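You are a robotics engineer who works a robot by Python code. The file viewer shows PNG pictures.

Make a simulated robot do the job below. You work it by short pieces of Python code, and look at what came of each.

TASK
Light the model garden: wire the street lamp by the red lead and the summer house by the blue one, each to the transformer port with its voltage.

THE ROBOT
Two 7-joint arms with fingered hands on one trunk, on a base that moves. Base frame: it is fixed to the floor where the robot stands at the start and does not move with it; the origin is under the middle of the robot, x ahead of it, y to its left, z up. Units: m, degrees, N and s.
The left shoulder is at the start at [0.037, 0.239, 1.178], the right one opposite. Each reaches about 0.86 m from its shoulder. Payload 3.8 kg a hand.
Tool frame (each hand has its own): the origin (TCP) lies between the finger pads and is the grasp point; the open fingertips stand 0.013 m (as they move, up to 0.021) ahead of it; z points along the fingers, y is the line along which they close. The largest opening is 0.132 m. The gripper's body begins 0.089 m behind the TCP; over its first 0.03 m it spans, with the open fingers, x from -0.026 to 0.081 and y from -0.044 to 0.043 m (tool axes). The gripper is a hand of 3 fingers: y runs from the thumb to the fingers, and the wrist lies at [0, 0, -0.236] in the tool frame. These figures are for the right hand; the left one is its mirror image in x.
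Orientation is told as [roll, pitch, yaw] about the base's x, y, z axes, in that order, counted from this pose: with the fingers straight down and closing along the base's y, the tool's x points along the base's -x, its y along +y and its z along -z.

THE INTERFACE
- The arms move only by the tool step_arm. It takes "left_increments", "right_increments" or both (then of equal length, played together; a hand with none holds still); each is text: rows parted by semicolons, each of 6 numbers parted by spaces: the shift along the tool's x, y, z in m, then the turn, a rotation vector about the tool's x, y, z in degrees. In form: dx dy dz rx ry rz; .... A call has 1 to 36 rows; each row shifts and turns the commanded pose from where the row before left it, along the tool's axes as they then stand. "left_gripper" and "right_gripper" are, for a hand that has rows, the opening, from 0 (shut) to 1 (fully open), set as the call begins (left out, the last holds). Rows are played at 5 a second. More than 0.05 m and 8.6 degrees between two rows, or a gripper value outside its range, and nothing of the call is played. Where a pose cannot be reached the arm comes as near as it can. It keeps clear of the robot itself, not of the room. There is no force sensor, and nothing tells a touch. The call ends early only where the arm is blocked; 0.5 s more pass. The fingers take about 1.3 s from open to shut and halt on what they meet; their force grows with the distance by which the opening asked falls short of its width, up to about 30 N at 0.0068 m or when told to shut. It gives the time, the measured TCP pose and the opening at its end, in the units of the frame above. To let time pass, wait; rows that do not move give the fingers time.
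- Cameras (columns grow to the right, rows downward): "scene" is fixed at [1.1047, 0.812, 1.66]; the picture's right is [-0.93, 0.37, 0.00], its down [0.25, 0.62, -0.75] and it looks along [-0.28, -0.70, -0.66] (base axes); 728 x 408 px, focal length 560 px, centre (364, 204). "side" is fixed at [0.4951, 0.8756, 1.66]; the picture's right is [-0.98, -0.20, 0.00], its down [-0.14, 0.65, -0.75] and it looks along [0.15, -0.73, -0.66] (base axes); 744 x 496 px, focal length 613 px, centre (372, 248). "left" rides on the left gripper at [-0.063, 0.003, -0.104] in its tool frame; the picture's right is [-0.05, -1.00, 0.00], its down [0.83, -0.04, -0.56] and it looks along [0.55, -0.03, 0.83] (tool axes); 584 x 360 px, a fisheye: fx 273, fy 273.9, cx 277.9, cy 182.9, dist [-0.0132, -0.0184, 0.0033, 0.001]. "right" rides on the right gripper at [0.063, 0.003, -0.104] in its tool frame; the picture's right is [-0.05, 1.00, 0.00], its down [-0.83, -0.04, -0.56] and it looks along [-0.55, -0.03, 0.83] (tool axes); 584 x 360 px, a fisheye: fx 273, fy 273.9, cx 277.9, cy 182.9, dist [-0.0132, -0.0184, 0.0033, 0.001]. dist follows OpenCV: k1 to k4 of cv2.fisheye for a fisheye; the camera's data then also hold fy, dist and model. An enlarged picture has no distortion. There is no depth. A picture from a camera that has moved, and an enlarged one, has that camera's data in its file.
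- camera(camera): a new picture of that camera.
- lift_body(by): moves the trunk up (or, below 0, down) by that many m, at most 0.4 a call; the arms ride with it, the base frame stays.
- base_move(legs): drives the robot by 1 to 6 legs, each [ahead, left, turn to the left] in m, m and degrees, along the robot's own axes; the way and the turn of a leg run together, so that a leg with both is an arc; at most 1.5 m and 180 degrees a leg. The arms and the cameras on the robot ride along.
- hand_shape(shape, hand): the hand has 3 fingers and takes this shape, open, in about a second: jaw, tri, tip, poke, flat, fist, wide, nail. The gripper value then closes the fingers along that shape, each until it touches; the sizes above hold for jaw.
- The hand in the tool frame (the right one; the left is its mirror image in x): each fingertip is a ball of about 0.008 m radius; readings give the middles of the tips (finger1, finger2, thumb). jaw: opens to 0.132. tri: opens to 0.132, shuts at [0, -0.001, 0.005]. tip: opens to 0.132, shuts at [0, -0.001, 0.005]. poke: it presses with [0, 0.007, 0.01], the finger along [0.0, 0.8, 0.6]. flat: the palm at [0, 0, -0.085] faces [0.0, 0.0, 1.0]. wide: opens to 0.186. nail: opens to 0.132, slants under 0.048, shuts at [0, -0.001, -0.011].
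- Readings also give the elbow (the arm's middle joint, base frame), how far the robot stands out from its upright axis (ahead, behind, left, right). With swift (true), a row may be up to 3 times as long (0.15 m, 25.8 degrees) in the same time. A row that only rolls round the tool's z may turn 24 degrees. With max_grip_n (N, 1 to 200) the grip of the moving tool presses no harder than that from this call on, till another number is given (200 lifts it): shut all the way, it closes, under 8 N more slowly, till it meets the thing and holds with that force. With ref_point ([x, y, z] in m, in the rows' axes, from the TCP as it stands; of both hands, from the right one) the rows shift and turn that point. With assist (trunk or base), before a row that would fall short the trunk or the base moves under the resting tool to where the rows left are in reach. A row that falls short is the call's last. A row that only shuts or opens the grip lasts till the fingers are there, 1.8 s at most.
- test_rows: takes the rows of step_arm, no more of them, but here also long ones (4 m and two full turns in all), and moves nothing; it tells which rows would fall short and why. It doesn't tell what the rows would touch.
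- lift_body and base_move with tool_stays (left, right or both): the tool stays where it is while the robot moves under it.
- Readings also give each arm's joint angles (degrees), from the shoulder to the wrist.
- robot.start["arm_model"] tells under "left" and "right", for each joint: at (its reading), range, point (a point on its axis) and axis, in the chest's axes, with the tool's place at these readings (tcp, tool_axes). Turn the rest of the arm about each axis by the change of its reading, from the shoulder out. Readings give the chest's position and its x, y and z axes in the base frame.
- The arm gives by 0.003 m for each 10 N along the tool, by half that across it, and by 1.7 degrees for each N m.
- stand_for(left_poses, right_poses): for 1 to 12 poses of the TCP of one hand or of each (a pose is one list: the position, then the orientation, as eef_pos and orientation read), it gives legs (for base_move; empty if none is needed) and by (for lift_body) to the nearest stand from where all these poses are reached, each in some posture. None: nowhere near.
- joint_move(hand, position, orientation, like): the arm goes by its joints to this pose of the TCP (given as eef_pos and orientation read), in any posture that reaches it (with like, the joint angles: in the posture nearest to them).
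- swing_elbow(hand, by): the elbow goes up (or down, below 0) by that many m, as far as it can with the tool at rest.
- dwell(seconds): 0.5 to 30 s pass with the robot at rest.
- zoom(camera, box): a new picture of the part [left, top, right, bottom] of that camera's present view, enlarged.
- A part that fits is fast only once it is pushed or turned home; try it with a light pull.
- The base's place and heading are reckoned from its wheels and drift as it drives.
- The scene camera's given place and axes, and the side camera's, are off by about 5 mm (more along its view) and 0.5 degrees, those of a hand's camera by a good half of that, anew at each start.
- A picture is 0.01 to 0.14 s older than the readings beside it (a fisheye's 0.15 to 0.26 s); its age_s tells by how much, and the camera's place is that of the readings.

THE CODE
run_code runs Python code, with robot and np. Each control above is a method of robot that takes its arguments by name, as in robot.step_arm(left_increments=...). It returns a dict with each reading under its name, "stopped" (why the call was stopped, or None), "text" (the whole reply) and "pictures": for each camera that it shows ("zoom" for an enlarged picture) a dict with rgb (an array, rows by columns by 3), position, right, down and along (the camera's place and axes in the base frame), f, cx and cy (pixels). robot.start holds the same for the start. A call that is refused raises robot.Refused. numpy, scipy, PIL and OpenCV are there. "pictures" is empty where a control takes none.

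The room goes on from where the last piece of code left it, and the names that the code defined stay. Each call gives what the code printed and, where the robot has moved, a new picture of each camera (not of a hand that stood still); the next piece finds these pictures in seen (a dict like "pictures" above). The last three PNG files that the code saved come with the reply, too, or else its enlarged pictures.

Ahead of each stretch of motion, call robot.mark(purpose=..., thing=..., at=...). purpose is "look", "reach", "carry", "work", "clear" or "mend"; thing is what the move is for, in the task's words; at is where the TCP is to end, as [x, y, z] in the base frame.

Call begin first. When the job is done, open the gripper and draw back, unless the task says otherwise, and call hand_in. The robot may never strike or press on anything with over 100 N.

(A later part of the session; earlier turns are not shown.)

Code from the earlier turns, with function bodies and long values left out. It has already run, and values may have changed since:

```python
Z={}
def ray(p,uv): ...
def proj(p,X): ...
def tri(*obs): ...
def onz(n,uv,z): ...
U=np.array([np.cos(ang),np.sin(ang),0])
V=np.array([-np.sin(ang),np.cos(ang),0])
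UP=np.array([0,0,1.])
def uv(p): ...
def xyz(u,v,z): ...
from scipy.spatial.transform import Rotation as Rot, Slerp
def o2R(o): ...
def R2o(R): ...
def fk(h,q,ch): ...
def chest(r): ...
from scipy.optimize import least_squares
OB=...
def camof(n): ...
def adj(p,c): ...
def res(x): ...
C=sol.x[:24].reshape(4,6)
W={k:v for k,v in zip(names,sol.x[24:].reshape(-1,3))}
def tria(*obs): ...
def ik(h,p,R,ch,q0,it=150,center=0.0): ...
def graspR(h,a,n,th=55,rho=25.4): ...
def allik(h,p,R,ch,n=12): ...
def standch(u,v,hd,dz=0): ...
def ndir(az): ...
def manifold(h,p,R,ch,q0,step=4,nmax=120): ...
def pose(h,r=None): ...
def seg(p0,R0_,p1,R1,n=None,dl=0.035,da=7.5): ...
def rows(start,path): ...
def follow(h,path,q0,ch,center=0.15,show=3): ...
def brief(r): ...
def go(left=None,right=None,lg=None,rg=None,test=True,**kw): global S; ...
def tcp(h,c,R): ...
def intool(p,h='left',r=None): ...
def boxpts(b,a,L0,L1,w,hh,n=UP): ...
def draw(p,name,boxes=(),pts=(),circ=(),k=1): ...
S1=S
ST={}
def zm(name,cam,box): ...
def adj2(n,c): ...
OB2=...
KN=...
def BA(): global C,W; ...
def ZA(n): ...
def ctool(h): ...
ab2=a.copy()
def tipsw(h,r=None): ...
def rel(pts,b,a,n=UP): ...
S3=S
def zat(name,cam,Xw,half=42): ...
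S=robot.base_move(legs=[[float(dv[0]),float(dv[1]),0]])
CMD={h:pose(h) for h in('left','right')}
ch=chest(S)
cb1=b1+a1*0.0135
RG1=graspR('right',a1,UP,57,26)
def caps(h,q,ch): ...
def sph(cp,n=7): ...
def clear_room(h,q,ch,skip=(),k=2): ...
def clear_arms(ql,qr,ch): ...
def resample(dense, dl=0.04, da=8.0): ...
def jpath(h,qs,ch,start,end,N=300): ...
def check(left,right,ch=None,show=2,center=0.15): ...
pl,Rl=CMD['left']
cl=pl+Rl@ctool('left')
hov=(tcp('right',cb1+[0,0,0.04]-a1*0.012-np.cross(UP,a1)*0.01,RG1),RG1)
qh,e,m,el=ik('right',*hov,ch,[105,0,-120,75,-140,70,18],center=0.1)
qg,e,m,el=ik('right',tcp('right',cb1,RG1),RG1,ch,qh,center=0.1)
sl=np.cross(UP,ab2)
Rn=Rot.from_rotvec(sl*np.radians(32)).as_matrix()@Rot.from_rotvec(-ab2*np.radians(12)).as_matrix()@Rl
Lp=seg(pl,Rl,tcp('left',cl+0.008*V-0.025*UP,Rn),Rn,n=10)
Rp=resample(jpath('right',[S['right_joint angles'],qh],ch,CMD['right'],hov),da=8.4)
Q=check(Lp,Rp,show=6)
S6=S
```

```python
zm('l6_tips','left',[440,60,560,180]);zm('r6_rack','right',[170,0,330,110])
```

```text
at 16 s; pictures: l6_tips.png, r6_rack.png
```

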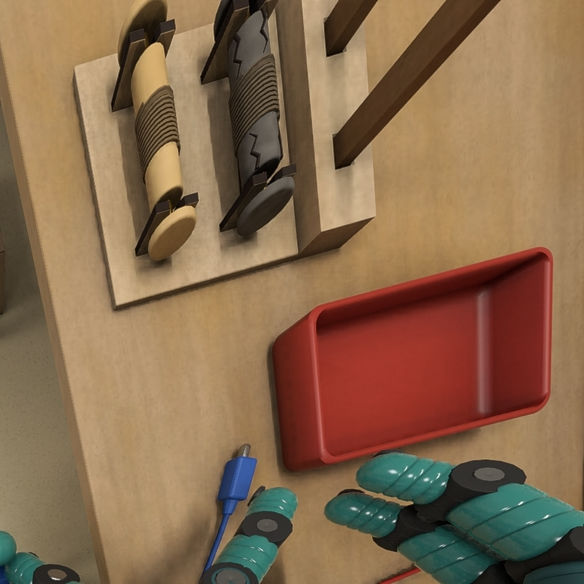

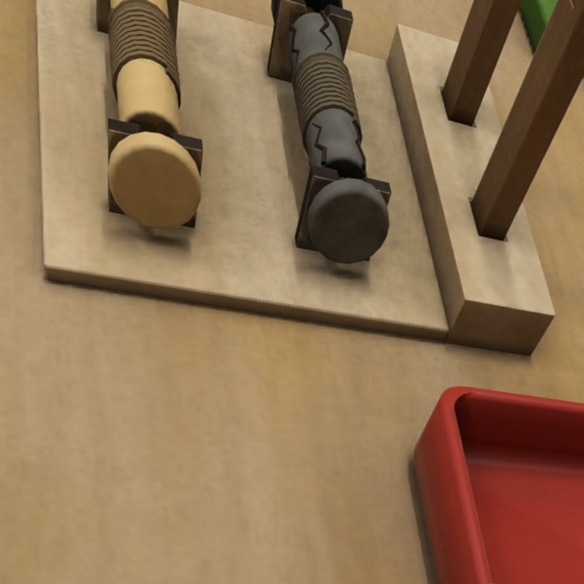

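```python
STAND={}   # time from which a stand holds -> index
STT=[0,10.5]
def standof(r): return int(np.searchsorted(STT,r['time_s'],side='right')-1)
def off(r,D):
    k=standof(r)
    if k==0: return np.eye(3),np.zeros(3)
    d=D[k-1];Rz=Rot.from_rotvec([0,0,d[2]]).as_matrix();b=np.array(list(r['robot x, y, heading'][:2])+[0])
    return Rz,b-Rz@b+np.array([d[0],d[1],0])
def cam3(n,C,D):
    p=adj2(n,C[camof(n)])
    if camof(n)>=2:
        Rz,t=off(ST[n],D)
        for a_ in['right','down','along']: p[a_]=Rz@p[a_]
        p['position']=Rz@p['position']+t
    return p
def KNadd(r,h,obs):
    for X_,o in zip(tipsw(h,r),obs):
        if o: KN2.append((X_,o,r))
KN2=[(k[0],k[1],S1) for k in KN]
KNadd(S6,'right',[[('r6_tips',(384,177),3),('s6_tips',(262,182),2),('c6_tips',(221,173),2),('l6_tips',(378,474),3)],
 [('r6_tips',(382,347),3),('s6_tips',(313,211),2),('c6_tips',(227,184),2),('l6_tips',(342,509),3)],
 [('r6_tips',(112,279),3),('s6_tips',(292,327),2),('c6_tips',(284,258),2),('l6_tips',(280,503),3)]])
OB2['b1t6']=[('r6_tips',(193,175)),('s6_tips',(117,376)),('c6_tips',(128,362)),('l6_tips',(245,449))]
OB2['b1b6']=[('r6_tips',(122,398)),('s6_tips',(286,415)),('c6_tips',(246,334)),('l6_tips',(226,516))]
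OB2['rack1']=[('r6_rack',(43,266)),('l6_tips',(115,304)),('s_posts',(383,431)),('c_posts',(407,299))]
OB2['rack2']=[('r6_rack',(553,316)),('l6_tips',(374,217)),('s_posts',(352,177)),('c_posts',(262,174))]
OB2['rack3']=[('r6_rack',(464,300)),('l6_tips',(322,230)),('s_posts',(358,221)),('c_posts',(290,195))]
OB['b2t']+= [('l2_tips',(265,132)),('s2_tips',(164,309)),('c2_tips',(213,298))]
DSG=[(0.003,0.2)]
def BA(verbose=True):
    global C,W,D
    allo={**OB,**OB2};names=list(allo);nd=len(STT)-1;n0=24+3*nd
    D0=np.zeros((nd,3))
    if 'D' in globals(): D0[:len(D)]=D[:nd]
    x0=np.concatenate([C.ravel(),D0.ravel()]+[W[k] if k in W else tri(*[(cam3(n,C,D0),q) for n,q in allo[k]])[0] for k in names]+[k[0] for k in KN2])
    lab=[]
    def res(x):
        C=x[:24].reshape(4,6);D=x[24:n0].reshape(-1,3);Xs=x[n0:].reshape(-1,3);o=[];cc={};lab.clear()
        def cam(n):
            if n not in cc: cc[n]=cam3(n,C,D)
            return cc[n]
        for k,Xk in zip(names,Xs):
            for n,q in allo[k]:
                sg=1.2 if camof(n)<2 else max(1.5,Z[n]['f']*0.0003/np.linalg.norm(Xk-Z[n]['position']))
                o+=list((proj(cam(n),Xk)-q)/sg);lab.extend([(k,n)]*2)
        for (Xk,ob,r_),Xe in zip(KN2,Xs[len(names):]):
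            Rz,t=off(r_,D);o+=list((Xe-Rz@Xk-t)/0.0006);lab.extend([('tip',r_['time_s'])]*3)
            for n,q,sg in ob: o+=list((proj(cam(n),Xe)-q)/sg);lab.extend([('tip',n)]*2)
        for i in range(4):
            s=1 if i<2 else 0.55
            o+=list(C[i,:3]/np.radians(0.4*s))+list(C[i,3:]/(0.004*s))
        for d,(s1,s2) in zip(D,DSG): o+=[d[0]/s1,d[1]/s1,d[2]/np.radians(s2)]
        o+=list((Xs[:5,2]-Xs[:5,2].mean())/0.0001)+list((Xs[5:13,2]-Xs[5:13,2].mean())/0.0003)
        return np.array(o)
    sol=least_squares(res,x0,x_scale=0.001,loss='soft_l1',f_scale=1.5,max_nfev=12)
    C=sol.x[:24].reshape(4,6);D=sol.x[24:n0].reshape(-1,3)
    print(np.hstack([np.degrees(C[:,:3]),C[:,3:]*1000]),'\nD',D*[1000,1000,57.3],'rms',np.sqrt((sol.fun**2).mean()))
    print([(lab[i],round(sol.fun[i],1)) for i in np.argsort(-np.abs(sol.fun))[:6] if i<len(lab)])
    W={k:v for k,v in zip(names,sol.x[n0:].reshape(-1,3))}
    if verbose:
        for k in names: print(k,W[k],uv(W[k]))
BA()
def ZA(n): return cam3(n,C,D)
def toreck(Xw,r=None):
    Rz,t=off(r or S,D);return Rz.T@(np.array(Xw)-t)
def totrue(Xr,r=None):
    Rz,t=off(r or S,D);return Rz@np.array(Xr)+t
b1=toreck(W['b1b6']);a1=toreck(W['b1t6'])-b1;print(a1);a1[2]=0;a1/=np.linalg.norm(a1);print(b1,np.degrees(np.arctan2(a1[1],a1[0])))
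print(rel(tipsw('right'),b1,a1))
```

```text
[[ -0.3172  -0.325    0.344  -10.6164   7.3149  -3.4754]
 [  0.1121  -0.4496  -0.0383  -0.1589   9.1969   5.2262]
 [  0.0008   0.5705  -0.3595  -2.2456   3.2262  -3.313 ]
 [ -0.009    0.4818  -0.2216   1.4458  -0.1422  -1.819 ]] 
D [[ 0.2443 -0.0949 -0.0337]] rms 0.8524846513497152
[(('b2t', 'l2_tips'), np.float64(-3.9)), (('tip', 4.3), np.float64(2.8)), (('b1t6', 'r6_tips'), np.float64(-2.6)), (('b1t6', 'r6_tips'), np.float64(2.3))]
T3 [1.0974 0.175  0.8368] [ 1.0953 -0.188   0.8368]
T6 [1.0632 0.1636 0.8368] [ 1.0592 -0.1878  0.8368]
T12 [1.0291 0.152  0.8368] [ 1.0232 -0.1877  0.8368]
lamp [1.2016 0.1866 0.8368] [ 1.1976 -0.2106  0.8368]
house [0.9213 0.0923 0.8368] [ 0.9019 -0.2095  0.8368]
b1t [0.5628 0.1666 0.8066] [ 0.5864 -0.0237  0.8066]
b2t [0.5497 0.2154 0.8061] [0.5898 0.0267 0.8061]
r1t [ 0.521  -0.0114  0.8064] [ 0.4895 -0.1786  0.8064]
r2t [ 0.4784 -0.0379  0.8063] [ 0.4407 -0.19    0.8063]
b1b [0.5234 0.1524 0.8063] [ 0.5446 -0.0244  0.8063]
b2b [0.5098 0.2021 0.8064] [0.5477 0.027  0.8064]
r1b [0.4987 0.0241 0.8065] [ 0.4799 -0.1379  0.8065]
r2b [ 0.4563 -0.0025  0.8065] [ 0.4312 -0.1494  0.8065]
thd [0.5    0.1601 0.8811] [ 0.5249 -0.0096  0.8811]
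thm [0.4795 0.1351 0.8896] [ 0.4974 -0.0266  0.8896]
fd [0.5061 0.2171 0.9093] [0.549  0.0424 0.9093]
fm [0.4802 0.2192 0.9313] [0.5252 0.0527 0.9313]
b1t6 [0.5643 0.1613 0.8063] [ 0.5862 -0.0291  0.8063]
b1b6 [0.5229 0.1648 0.8059] [ 0.5482 -0.0125  0.8059]
rack1 [0.6399 0.2541 0.8049] [0.6877 0.0343 0.8049]
rack2 [0.6844 0.1219 0.8162] [ 0.6871 -0.1052  0.8162]
rack3 [0.6752 0.1493 0.8166] [ 0.6873 -0.0763  0.8166]
[ 0.0414 -0.0035  0.0004]
[0.5226 0.1652 0.8059] -4.778938692524107
[[ 13.0309 -13.9427  62.5462]
 [  1.5144 -24.3388  44.7624]
 [ -2.073   10.8832  41.4862]]
at 16 s; pictures: none, as the robot has not moved
```

```python
cb1=b1+a1*0.0135;cb1[2]=0.8092
RG1=graspR('right',a1,UP,57,26);ab1=a1.copy()
p1=tcp('right',cb1+[0,0,0.018]-a1*0.002,RG1);p2=tcp('right',cb1,RG1)
path=seg(*CMD['right'],p1,RG1,n=2)+seg(p1,RG1,p2+[0,0,0.003],RG1,n=2)+[(p2,RG1)]*2
go(right=path)
print(rel(tipsw('right'),b1,a1))
zm('r7_tips','right',[215,105,355,245]);zm('c7_tips','scene',[470,210,570,266])
```

```text
right err mm [-0.0452  2.7257  1.6702] deg [ 0.128  -0.2545  0.274 ]
stopped: None t 17.9 base [-0.0279, 0.0825, -0.0] chest [-0.0317, 0.0807, 1.1724]
left [0.4774, 0.312, 0.8682] [1.2, -26.4, 0.6] w 0.0028 [[-0.0116, 0.0026, 0.0023], [0.0123, 0.0096, 0.0056], [-0.0008, -0.01, 0.0041]] q [102.1, 66.5, -111.6, 116.0, -124.0, 51.3, -1.3] elb [0.2561, 0.5215, 1.2453]
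right [0.5351, 0.1691, 0.8183] [34.1, 49.2, -142.6] w 0.0157 [[0.0121, 0.0154, 0.0046], [-0.0115, 0.0154, 0.0045], [-0.0002, -0.0157, 0.0034]] q [111.2, -4.4, -130.6, 74.4, -131.7, 62.8, 24.3] elb [0.295, 0.0054, 1.183]
[[ 25.5375  -3.6115  24.6887]
 [ 14.0259 -13.9662   6.8778]
 [ 11.062   18.932    4.634 ]]
at 18 s; pictures: scene, right, side, r7_tips.png, c7_tips.png
```

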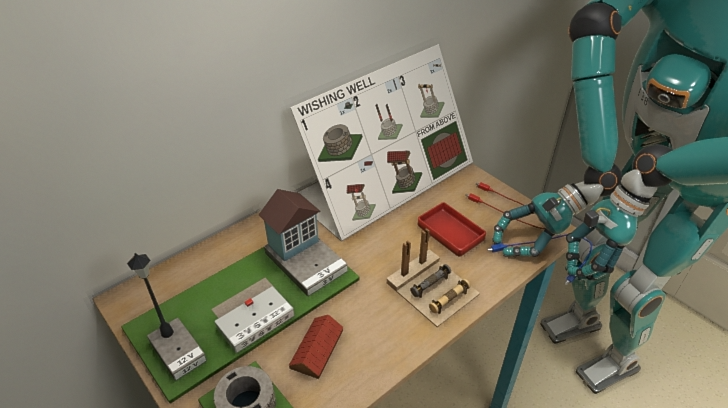

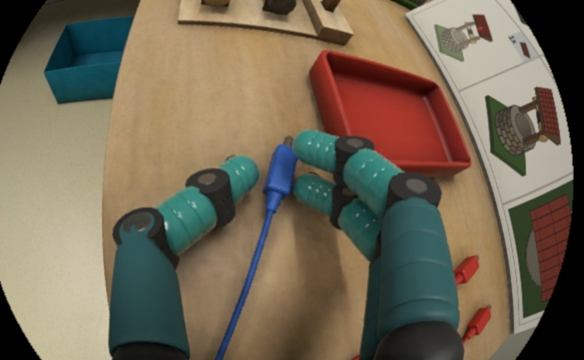

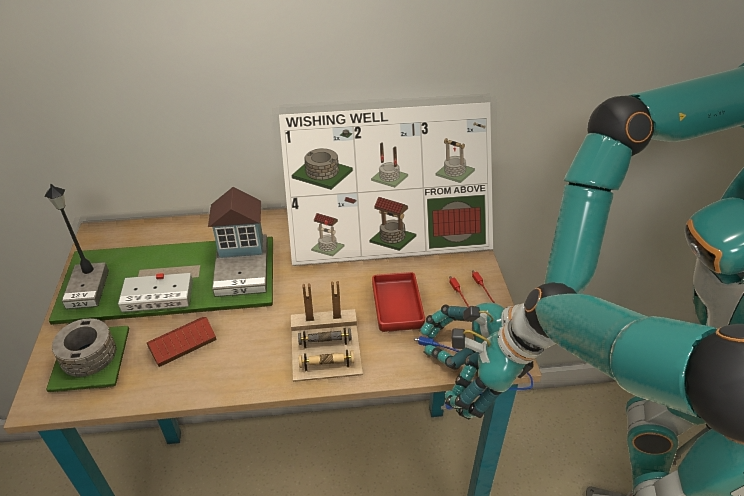

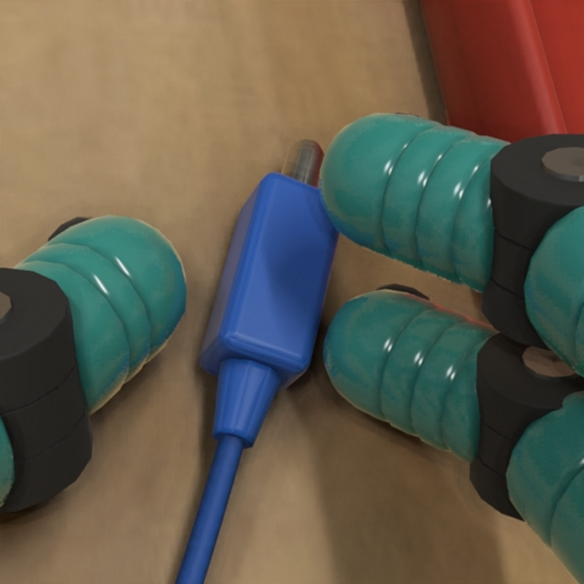

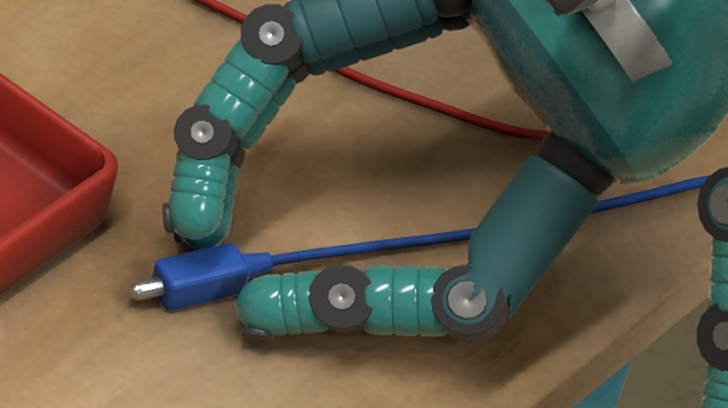

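```python
p0,Rc=CMD['right']
p1=p0-np.cross(UP,a1)*0.0012+a1*0.0003
go(right=[(p1,Rc)]*3,rg=0.0,max_grip_n=7)
print(rel(tipsw('right'),b1,a1))
S8=S
zm('r8_tips','right',[215,105,355,245]);zm('c8_tips','scene',[470,210,570,266])
```

```text
right err mm [-0.9442  0.4465  0.9702] deg [ 0.1802 -0.2148  0.3496]
stopped: None t 18.9 base [-0.0279, 0.0824, -0.0] chest [-0.0312, 0.0805, 1.1723]
left [0.4777, 0.3117, 0.8683] [1.2, -26.4, 0.6] w 0.0028 [[-0.0116, 0.0026, 0.0023], [0.0123, 0.0096, 0.0056], [-0.0008, -0.01, 0.0041]] q [102.1, 66.6, -111.6, 116.1, -124.0, 51.4, -1.3] elb [0.2561, 0.5215, 1.2453]
right [0.5344, 0.1656, 0.8176] [34.0, 49.2, -142.6] w 0.0033 [[0.0119, 0.0052, 0.0035], [-0.0118, 0.0128, 0.0058], [0.0002, -0.0109, 0.0035]] q [111.2, -4.1, -130.7, 74.8, -131.7, 62.8, 24.4] elb [0.2933, 0.0027, 1.1818]
[[ 21.6526   1.9199  20.6888]
 [ 13.9563 -15.2913   4.279 ]
 [ 12.0755  11.254    5.9492]]
at 19 s; pictures: scene, right, side, r8_tips.png, c8_tips.png
```

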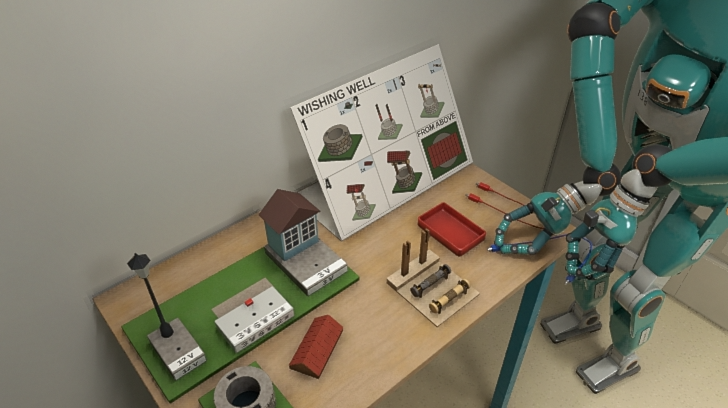

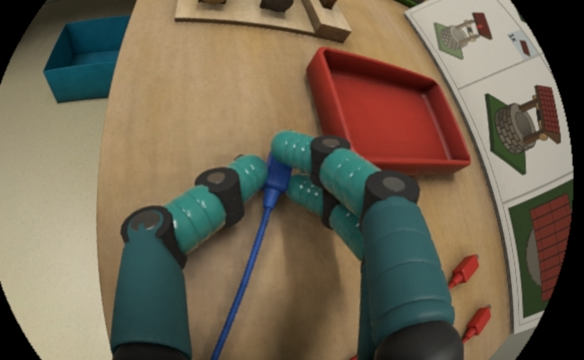

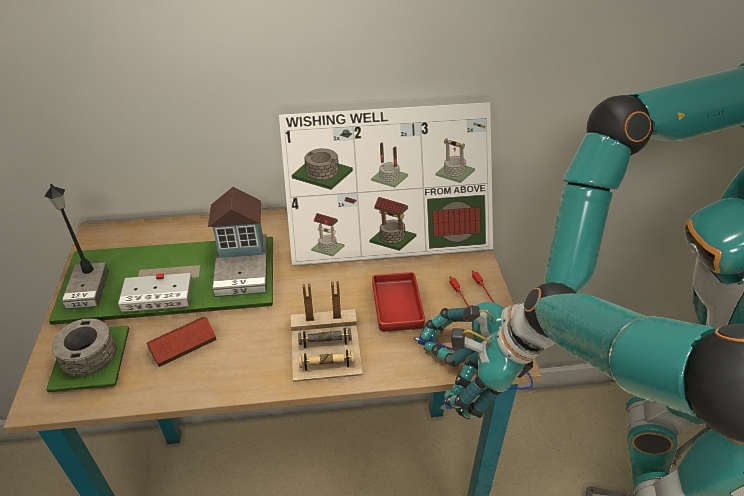

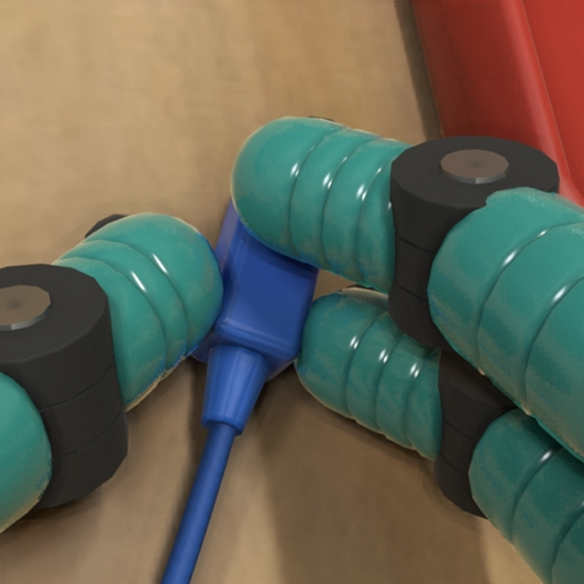

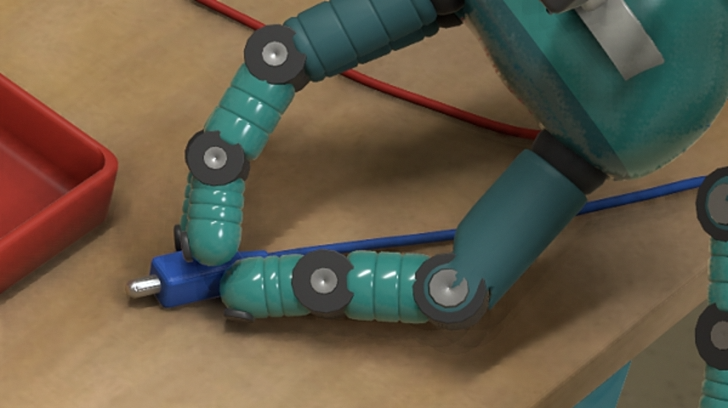

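```python
for k,o in dict(Rthumb=[('r8_tips',(156,278)),('c8_tips',(247,288))],Rf1=[('r8_tips',(296,181)),('c8_tips',(213,240))],Rthumb7=[('r7_tips',(121,280)),('c7_tips',(263,302))],Rf2_7=[('r7_tips',(382,347)),('c7_tips',(206,223))],
   Lthumb=[('l3_tips',(367,251)),('c3_tips',(250,220))],Lf2=[('l3_tips',(188,320)),('c3_tips',(320,272))]).items():
    print(k,*tria(*o))
print(tipsw('right'),tipsw('left',S3))
for n,q,z in[('r8_tips',(224,425),0.8062),('r7_tips',(235,437),0.8062),('c8_tips',(137,289),0.8062),('c7_tips',(139,292),0.8062)]:
    print(n,onz(ZA(n),q,z))
print(tria(('r7_tips',(235,437)),('c7_tips',(271,260))),tria(('r7_tips',(307,156)),('c7_tips',(139,292))))
```

```text
Rthumb [0.5371 0.1746 0.8092] [0.1, 0.1]
Rf1 [0.5458 0.1646 0.8242] [1.1, 1.1]
Rthumb7 [0.5364 0.1825 0.8103] [0.7, 0.7]
Rf2_7 [0.5359 0.1498 0.8121] [0.0, 0.0]
Lthumb [0.5257 0.1964 0.8091] [0.1, 0.1]
Lf2 [0.5177 0.2197 0.8078] [0.0, 0.0]
[[0.5444 0.1653 0.8266]
 [0.5353 0.1488 0.8102]
 [0.5356 0.1754 0.8119]] [[0.5312 0.2077 0.8257]
 [0.5176 0.219  0.8082]
 [0.5245 0.1963 0.81  ]]
r8_tips [0.5221 0.1626 0.8062]
r7_tips [0.5217 0.1652 0.8062]
c8_tips [0.5646 0.1606 0.8062]
c7_tips [0.5647 0.1618 0.8062]
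(array([0.5221, 0.1648, 0.8055]), [0.2, 0.2]) (array([0.5643, 0.1612, 0.8055]), [0.1, 0.1])
at 19 s; pictures: none, as the robot has not moved
```

```python
pr,Rr=CMD['right'];pl,Rl=CMD['left']
robot.mark(purpose="carry",thing="blue lead",at=[1.01,0.13,1.05])
Rp=[(pr,Rr)]+seg(pr,Rr,pr+[0,0,0.008],Rr,n=1)+seg(pr+[0,0,0.008],Rr,pr+[0,-0.03,0.10],Rr,n=4)
Lp=[(pl,Rl)]*2+seg(pl,Rl,pl+[0.01,0,0.06],Rl,n=4)
Q=check(Lp,Rp,show=5)
go(left=Lp,right=Rp,rg=0.0,max_grip_n=20)
zm('r9_tips','right',[215,105,355,245]);zat('c9','scene',(pose('left')[0]+pose('right')[0])/2,55)
```

```text
0 arms (41, 'th', 'cam') L [  94.   69. -100.  117. -124.   57.   -6.] 0.0 [(77, 'table', 'th2'), (160, 'rack', 'f2')] R [ 105.    0. -122.   75. -138.   69.   18.] 0.0 [(-1, 'table', 'th2'), (15, 'tray', 'g2')]
5 arms (70, 'th', 'th') L [  89.   72.  -84.  117. -116.   67.  -16.] 0.0 [(125, 'table', 'th2'), (169, 'rack', 'th2')] R [ 115.   14. -115.   93. -136.   74.   15.] 0.0 [(73, 'tray', 'g2'), (99, 'table', 'th2')]
left err mm [-0.4628  0.0657 -0.2226] deg [ 0.0394 -0.032  -0.0295]
right err mm [-1.2442  2.4465 -1.4298] deg [0.1638 0.0235 0.2004]
stopped: None t 20.7 base [-0.0279, 0.0825, -0.0] chest [-0.0317, 0.0813, 1.1719]
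left [0.4881, 0.312, 0.9272] [1.2, -26.4, 0.6] w 0.0029 [[-0.0116, 0.0026, 0.0023], [0.0121, 0.0105, 0.0054], [0.0001, -0.0105, 0.0035]] q [108.6, 70.1, -108.9, 116.8, -113.5, 54.5, -9.2] elb [0.2382, 0.5272, 1.2769]
right [0.5341, 0.1376, 0.9152] [33.8, 49.0, -142.9] w 0.0033 [[0.0114, 0.0011, 0.0018], [-0.0118, 0.0128, 0.0058], [-0.0007, -0.0096, 0.0027]] q [124.3, 8.0, -125.8, 92.6, -129.0, 64.3, 23.6] elb [0.3009, -0.0337, 1.2777]
at 21 s; pictures: scene, right, left, side, r9_tips.png, c9.png
```

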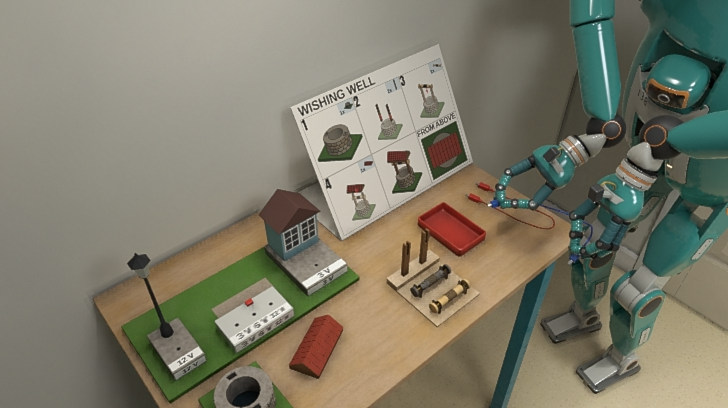

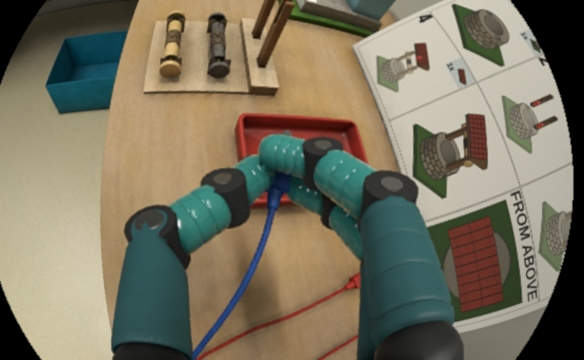

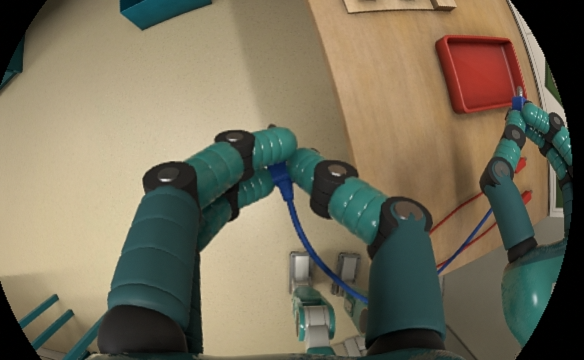

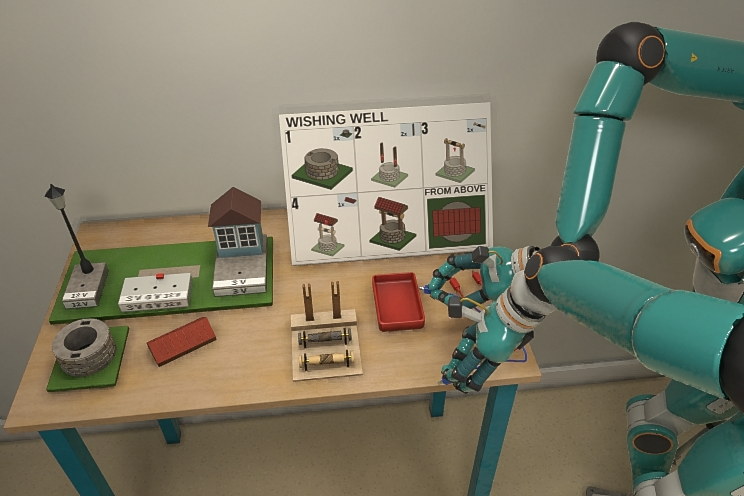

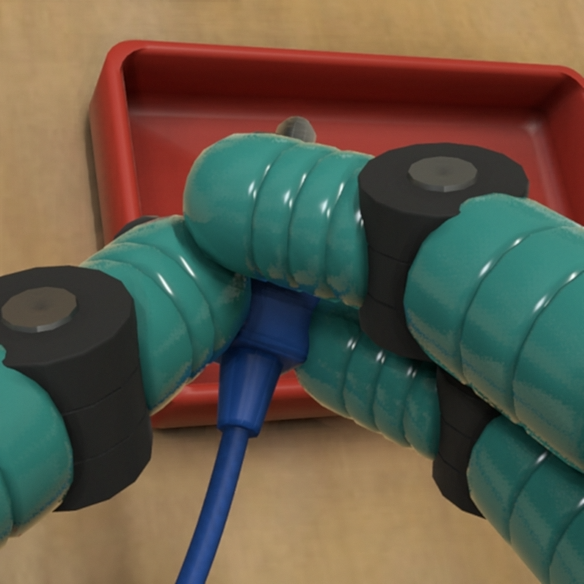

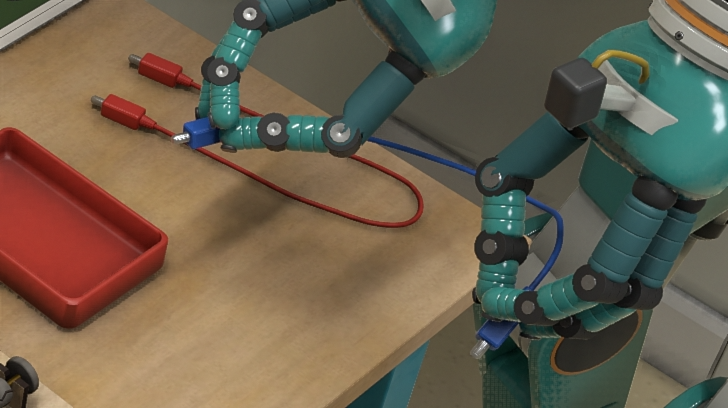

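```python
S9=S
p,e=tria(('r9_tips',(296,135)),('c9',(178,139)));print('R pin end in tool',intool(toreck(p),'right')*1000,e,'at grasp',intool(toreck(W['b1t6']),'right',S8)*1000)
S=robot.base_move(legs=[[-0.015,0.374,-21]])
brief(S);CMD={h:pose(h) for h in('left','right')}
b=S['robot x, y, heading'];print(uv(np.array([b[0],b[1],0])),b[2]-18.8)
```

```text
R pin end in tool [ 6.0013  7.4332 29.408 ] [0.5, 0.5] at grasp [ 5.3437  4.3511 31.2002]
stopped: None t 24.9 base [0.022, 0.4483, -20.6] chest [0.0167, 0.4485, 1.1723]
left [0.585, 0.4799, 0.9274] [1.2, -26.2, -20.0] w 0.0031 [[-0.0116, 0.0026, 0.0023], [0.0121, 0.0105, 0.0054], [0.0001, -0.0105, 0.0035]] q [108.5, 70.1, -108.9, 116.8, -113.6, 54.4, -9.2] elb [0.4283, 0.7683, 1.2775]
right [0.567, 0.3002, 0.9154] [33.9, 48.9, -163.5] w 0.003 [[0.0114, 0.0011, 0.0018], [-0.0116, 0.0107, 0.0057], [0.0, -0.0104, 0.0027]] q [124.3, 8.0, -125.9, 92.5, -129.0, 64.3, 23.5] elb [0.285, 0.2291, 1.2779]
[0.1653 0.4173 0.    ] -39.400000000000006
at 25 s; pictures: scene, right, left, side
```

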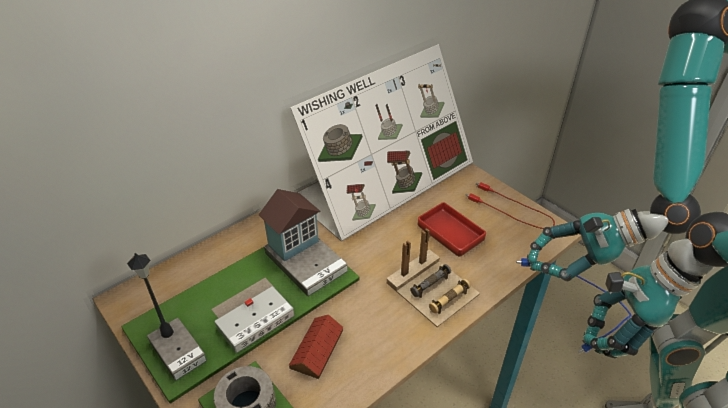

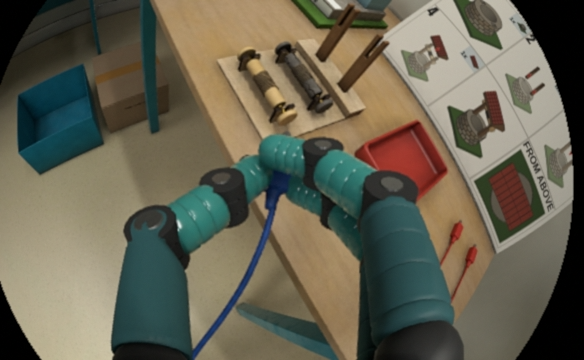

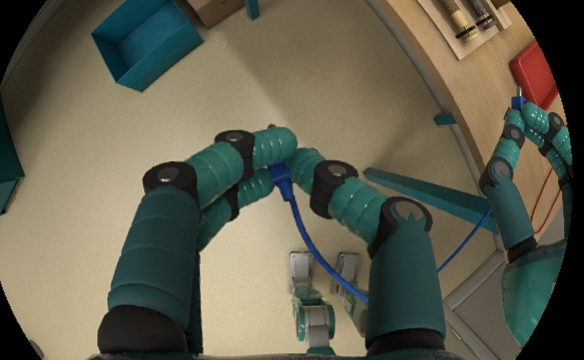

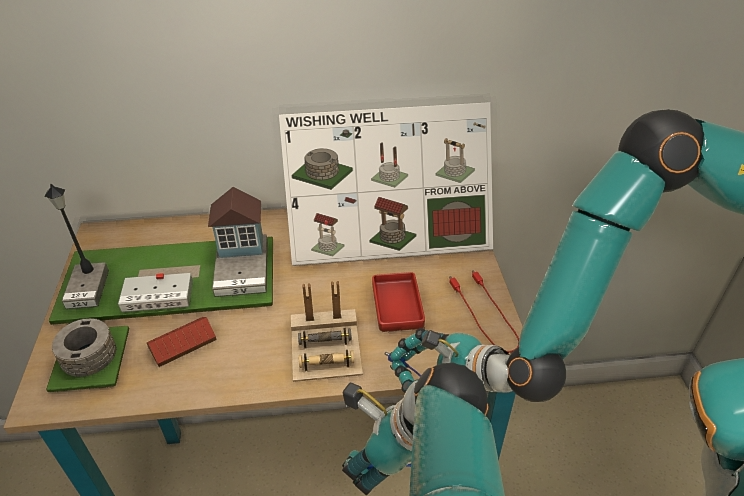

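```python
def rframe(r=None):
    b=(r or S)['robot x, y, heading'];return np.array([b[0],b[1],0]),Rot.from_euler('z',b[2],degrees=True).as_matrix()
b0,Rb=rframe();ch=chest(S)
def nrob(az): return Rb@np.array([-np.cos(np.radians(az)),np.sin(np.radians(az)),0])
GL=graspR('left',-UP,nrob(50),57,26);GR=graspR('right',-UP,nrob(-50),57,26)
TL=(tcp('left',b0+Rb@[0.52,0.095,1.01],GL),GL);TR=(tcp('right',b0+Rb@[0.53,-0.095,1.01],GR),GR)
ql,e,m,el=ik('left',*TL,ch,[90,60,-70,100,-100,70,60],center=0.15);print(ql,e,m,el)
qr,e,m,el=ik('right',*TR,ch,[90,60,-70,100,-100,70,60],center=0.15);print(qr,e,m,el)
DL=jpath('left',[S['left_joint angles'],ql],ch,CMD['left'],TL);DR=jpath('right',[S['right_joint angles'],qr],ch,CMD['right'],TR)
def resample2(DL,DR,dl=0.04,da=8.0):
    w=[0]
    for i in range(len(DL)-1):
        w.append(w[-1]+max(max(np.linalg.norm(Dd[i+1][0]-Dd[i][0])/dl,np.degrees(Rot.from_matrix(Dd[i][1].T@Dd[i+1][1]).magnitude())/da) for Dd in(DL,DR)))
    n=int(np.ceil(w[-1]*1.02));ix=[min(len(DL)-1,int(np.searchsorted(w,w[-1]*k/n-1e-9))) for k in range(1,n+1)]
    return [DL[i] for i in ix],[DR[i] for i in ix]
Lp,Rp=resample2(DL,DR);print(len(Lp))
AT={h:graspR(h,U,UP,57,26).T@U for h in('left','right')};NT={h:graspR(h,U,UP,57,26).T@UP for h in('left','right')}
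for (pl,Rl),(pr,Rr) in list(zip(Lp,Rp))[::2]:
    print(Rb.T@(pl-b0),Rb.T@Rl@AT['left'],'|',Rb.T@(pr-b0),Rb.T@Rr@AT['right'],round(np.linalg.norm(pl-pr),3))
Q=check(Lp,Rp,show=4)
print(robot.test_rows(left_increments=rows(CMD['left'],Lp),right_increments=rows(CMD['right'],Rp))['text'])
```

```text
[ 89.5656  67.7826 -70.241  111.5566 -93.2807  56.0333  80.3035] 2.4392414985533506e-16 32.44344076125958 [0.439  0.7763 1.217 ]
[ 90.3447  66.3238 -70.9254 109.0334 -92.649   55.9414  79.0501] 1.2954548459459798e-16 34.966622217204375 [ 0.1258 -0.0724  1.2165]
19
[0.5163 0.2203 0.9295] [ 0.7831  0.2908 -0.5498] | [0.5566 0.0469 0.9091] [ 0.986  -0.1518 -0.0687] 0.179
[0.5171 0.2055 0.9345] [ 0.73    0.3364 -0.595 ] | [0.5451 0.0359 0.9001] [ 0.9356 -0.2784 -0.2171] 0.175
[0.5176 0.1916 0.94  ] [ 0.6685  0.3673 -0.6468] | [0.5353 0.0267 0.8967] [ 0.8549 -0.3699 -0.3637] 0.171
[0.5179 0.1778 0.9465] [ 0.5954  0.3833 -0.7061] | [0.5273 0.0177 0.8985] [ 0.7455 -0.4286 -0.5105] 0.167
[0.5181 0.1636 0.9542] [ 0.5088  0.3804 -0.7723] | [0.5218 0.0072 0.9058] [ 0.6098 -0.4491 -0.653 ] 0.164
[0.5181 0.1506 0.9625] [ 0.4188  0.3568 -0.8351] | [ 0.5193 -0.005   0.9176] [ 0.4713 -0.429  -0.7706] 0.162
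[0.518  0.1373 0.9726] [ 0.3158  0.3067 -0.898 ] | [ 0.5194 -0.0217  0.935 ] [ 0.3236 -0.3668 -0.8722] 0.163
[0.5177 0.1249 0.9837] [ 0.2119  0.2325 -0.9493] | [ 0.5216 -0.0425  0.9562] [ 0.1924 -0.2714 -0.9431] 0.17
[0.5173 0.1131 0.9965] [ 0.1049  0.1301 -0.986 ] | [ 0.5246 -0.0693  0.9817] [ 0.0809 -0.1457 -0.986 ] 0.183
[0.5169 0.1021 1.0111] [ 0. -0. -1.] | [ 0.5269 -0.1021  1.0111] [ 0. -0. -1.] 0.204
0 arms (67, 'th', 'th') L [ 101.   71.  -98.  116. -113.   59.   -8.] 0.0 [(209, 'table', 'th2'), (223, 'rack', 'th2')] R [ 117.   14. -117.   93. -131.   69.   21.] 0.0 [(93, 'table', 'g2'), (101, 'rack', 'f2')]
4 arms (72, 'th', 'th') L [  91.   70.  -83.  115. -111.   64.    8.] 0.0 [(198, 'table', 'th2'), (205, 'rack', 'th2')] R [ 109.   24. -104.   96. -125.   69.   32.] 0.0 [(79, 'table', 'g2'), (111, 'rack', 'f2')]
8 arms (87, 'th2', 'th') L [  90.   68.  -78.  114. -107.   63.   27.] 0.0 [(194, 'table', 'th2'), (195, 'rack', 'th2')] R [ 104.   34.  -95.  100. -116.   66.   45.] 0.0 [(88, 'table', 'g2'), (126, 'rack', 'th2')]
12 arms (104, 'box', 'box') L [  90.   68.  -75.  113. -102.   60.   48.] 0.0 [(193, 'rack', 'th2'), (198, 'table', 'g2')] R [ 100.   46.  -87.  103. -107.   62.   59.] 0.0 [(117, 'table', 'g2'), (145, 'tray', 'f2')]
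16 arms (137, 'g2', 'g2') L [ 90.  68. -72. 112. -96.  57.  69.] 0.0 [(200, 'rack', 'th2'), (209, 'table', 'g2')] R [ 95.  59. -78. 107. -97.  57.  72.] 0.0 [(160, 'table', 'f2'), (160, 'tray', 'f2')]
18 arms (155, 'g2', 'g2') L [ 90.  68. -71. 112. -93.  56.  80.] 0.0 [(207, 'rack', 'th2'), (217, 'table', 'f2')] R [ 92.  67. -73. 109. -92.  54.  79.] 0.0 [(181, 'tray', 'f2'), (189, 'table', 'f2')]
every row is in reach
left fingertips at the last pose, as now bent (base frame): [[0.542, 0.373, 1.002], [0.531, 0.35, 1.009], [0.553, 0.361, 1.01]]
right fingertips at the last pose, as now bent (base frame): [[0.474, 0.16, 1.003], [0.479, 0.185, 1.009], [0.488, 0.163, 1.011]]
at 25 s; pictures: scene, side
```

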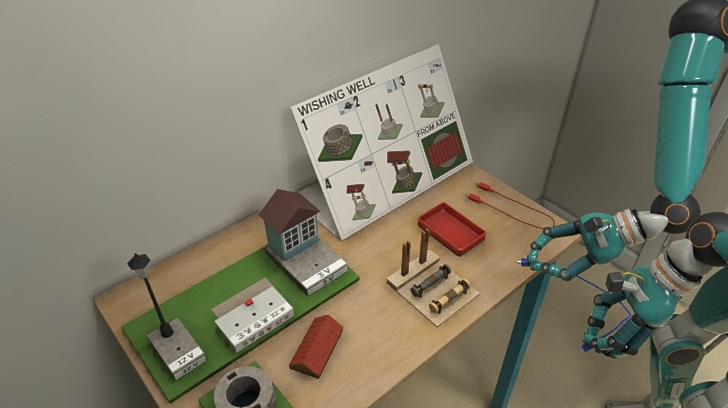

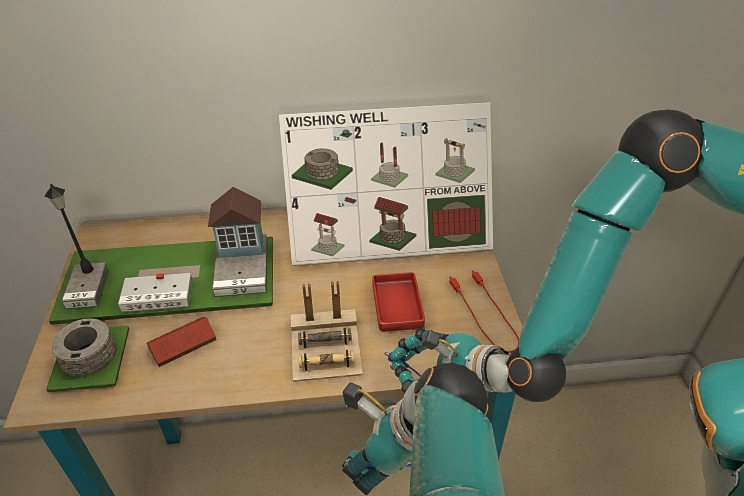

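```python
go(left=Lp,right=Rp)
S10=S
mid=(pose('left')[0]+pose('right')[0])/2
zat('s10','side',mid,90);zat('c10','scene',mid,80)
```

```text
left err mm [-0.365   1.1997 -1.0369] deg [-0.2055 -0.0578  0.034 ]
right err mm [-1.8843  0.849  -1.1369] deg [ 0.1607 -0.1037  0.0151]
stopped: None t 29.1 base [0.0221, 0.4485, -20.6] chest [0.0175, 0.4487, 1.1727]
left [0.5414, 0.3632, 1.0101] [-16.0, 29.5, 79.2] w 0.0031 [[-0.0116, 0.0026, 0.0023], [0.0118, 0.0104, 0.0048], [0.0001, -0.0105, 0.0035]] q [103.4, 70.0, -88.6, 112.2, -88.3, 45.6, 80.7] elb [0.4345, 0.7708, 1.2668]
right [0.4774, 0.1682, 1.01] [-15.9, -29.5, 59.6] w 0.003 [[0.0114, 0.0011, 0.0018], [-0.0116, 0.0107, 0.0057], [0.0, -0.0105, 0.0037]] q [108.4, 68.2, -95.0, 109.6, -84.9, 42.2, 78.8] elb [0.1265, -0.0577, 1.2842]
at 29 s; pictures: scene, right, left, side, s10.png, c10.png
```

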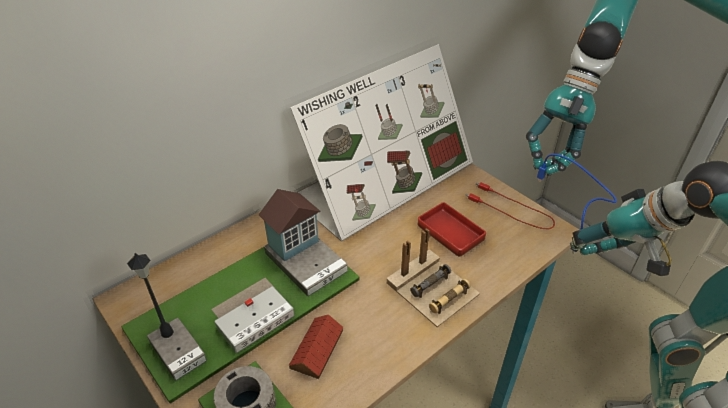

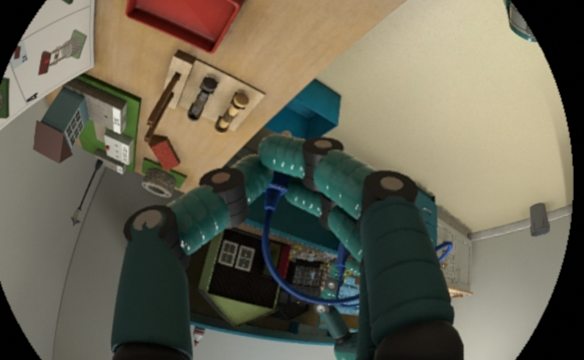

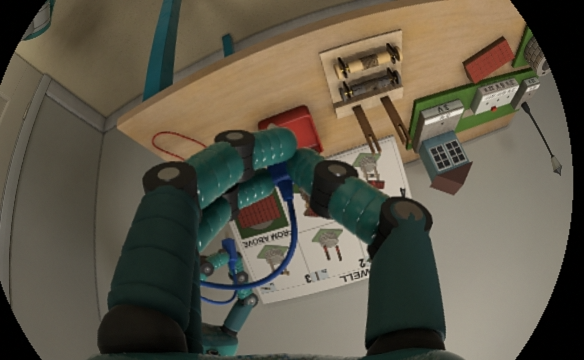

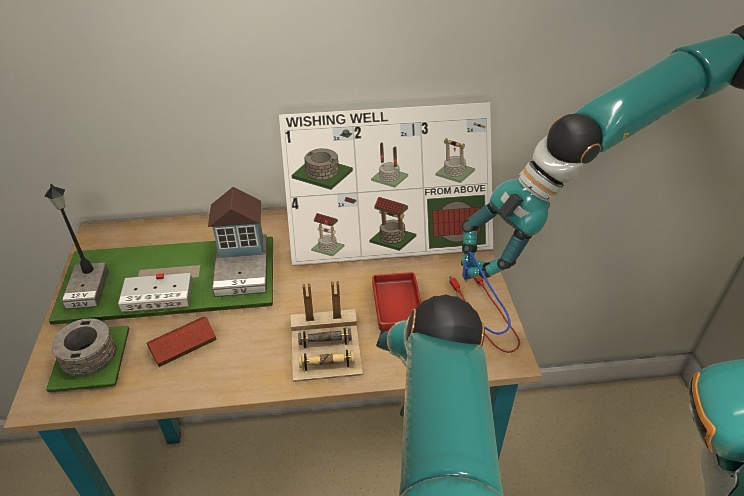

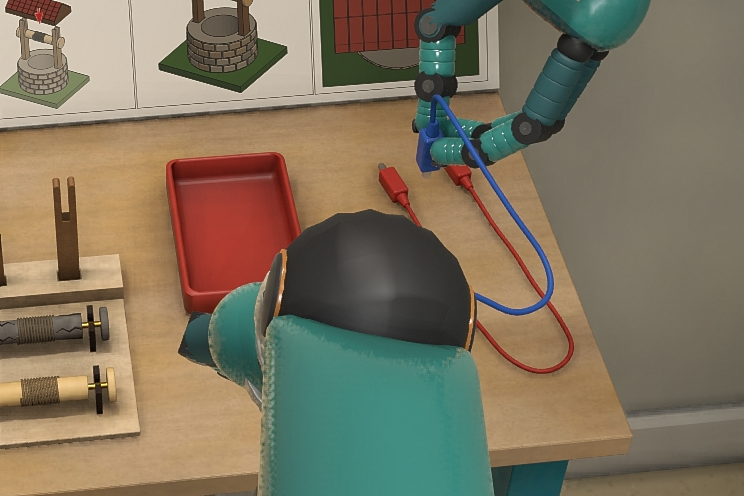

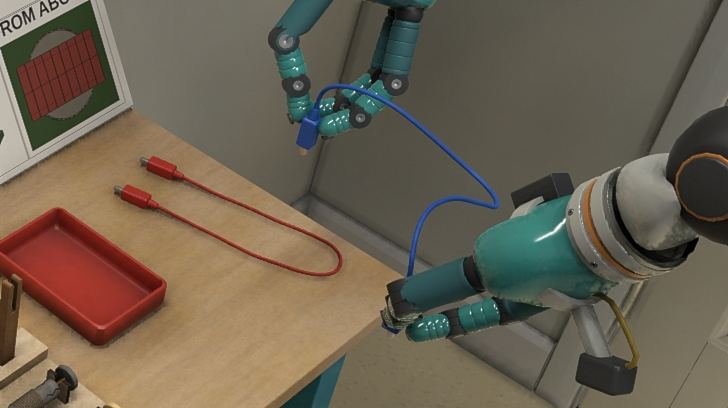

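```python
STT.append(24.0);DSG.append((0.006,0.5));D=np.vstack([D,D[-1]])
print('apex',[ (uv(tria(('s10',q),('c10',(496,204)))[0]),tria(('s10',q),('c10',(496,204)))[1]) for q in[(550,290),(535,308),(515,312)]])
def pinch(h,r=None):
    p,R=pose(h,r);return p+R@ctool(h)
zat('l10_o','left',pinch('right')+[0,0,-0.008],24);zat('r10_o','right',pinch('left')+[0,0,-0.008],24);zat('c10_r','scene',pinch('right'),34)
```

```text
apex [(array([0.4895, 0.1376, 1.0103]), [8.8, 8.8]), (array([0.4977, 0.1431, 1.0118]), [3.5, 3.5]), (array([0.51  , 0.1485, 1.0197]), [1.3, 1.3])]
at 29 s; pictures: l10_o.png, r10_o.png, c10_r.png
```

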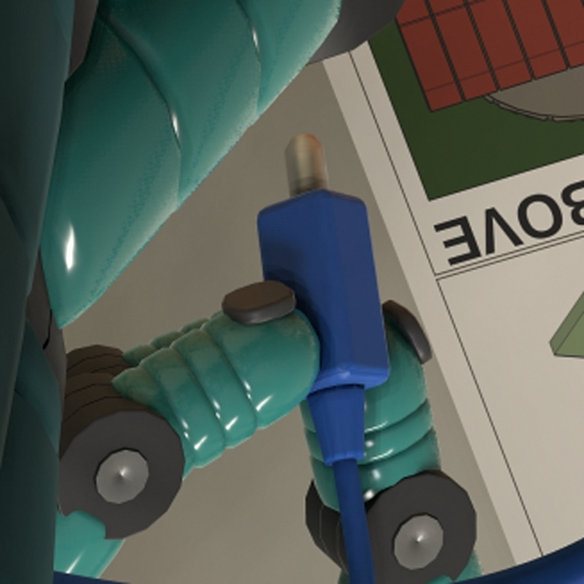

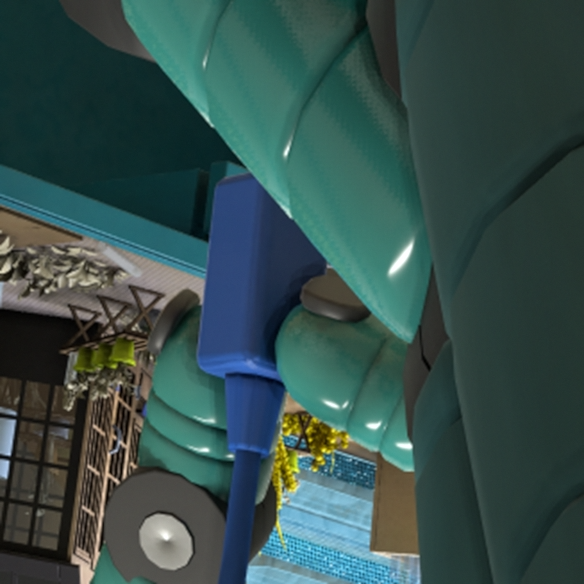

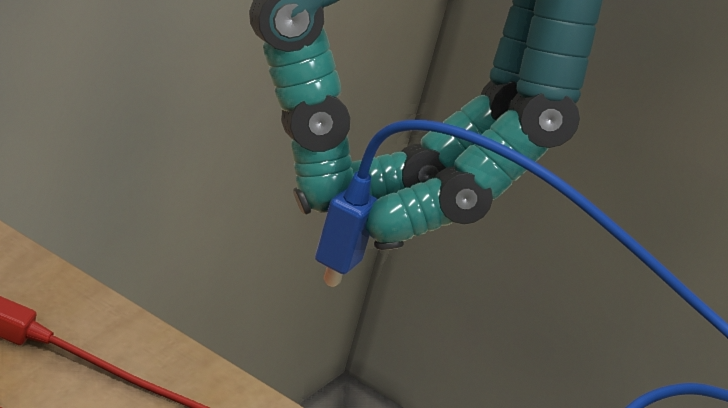

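```python
zm('l10_tips','left',[215,105,355,245]);zm('r10_tips','right',[215,105,355,245]);zat('s10_r','side',pinch('right'),41)
```

```text
at 29 s; pictures: l10_tips.png, r10_tips.png, s10_r.png
```

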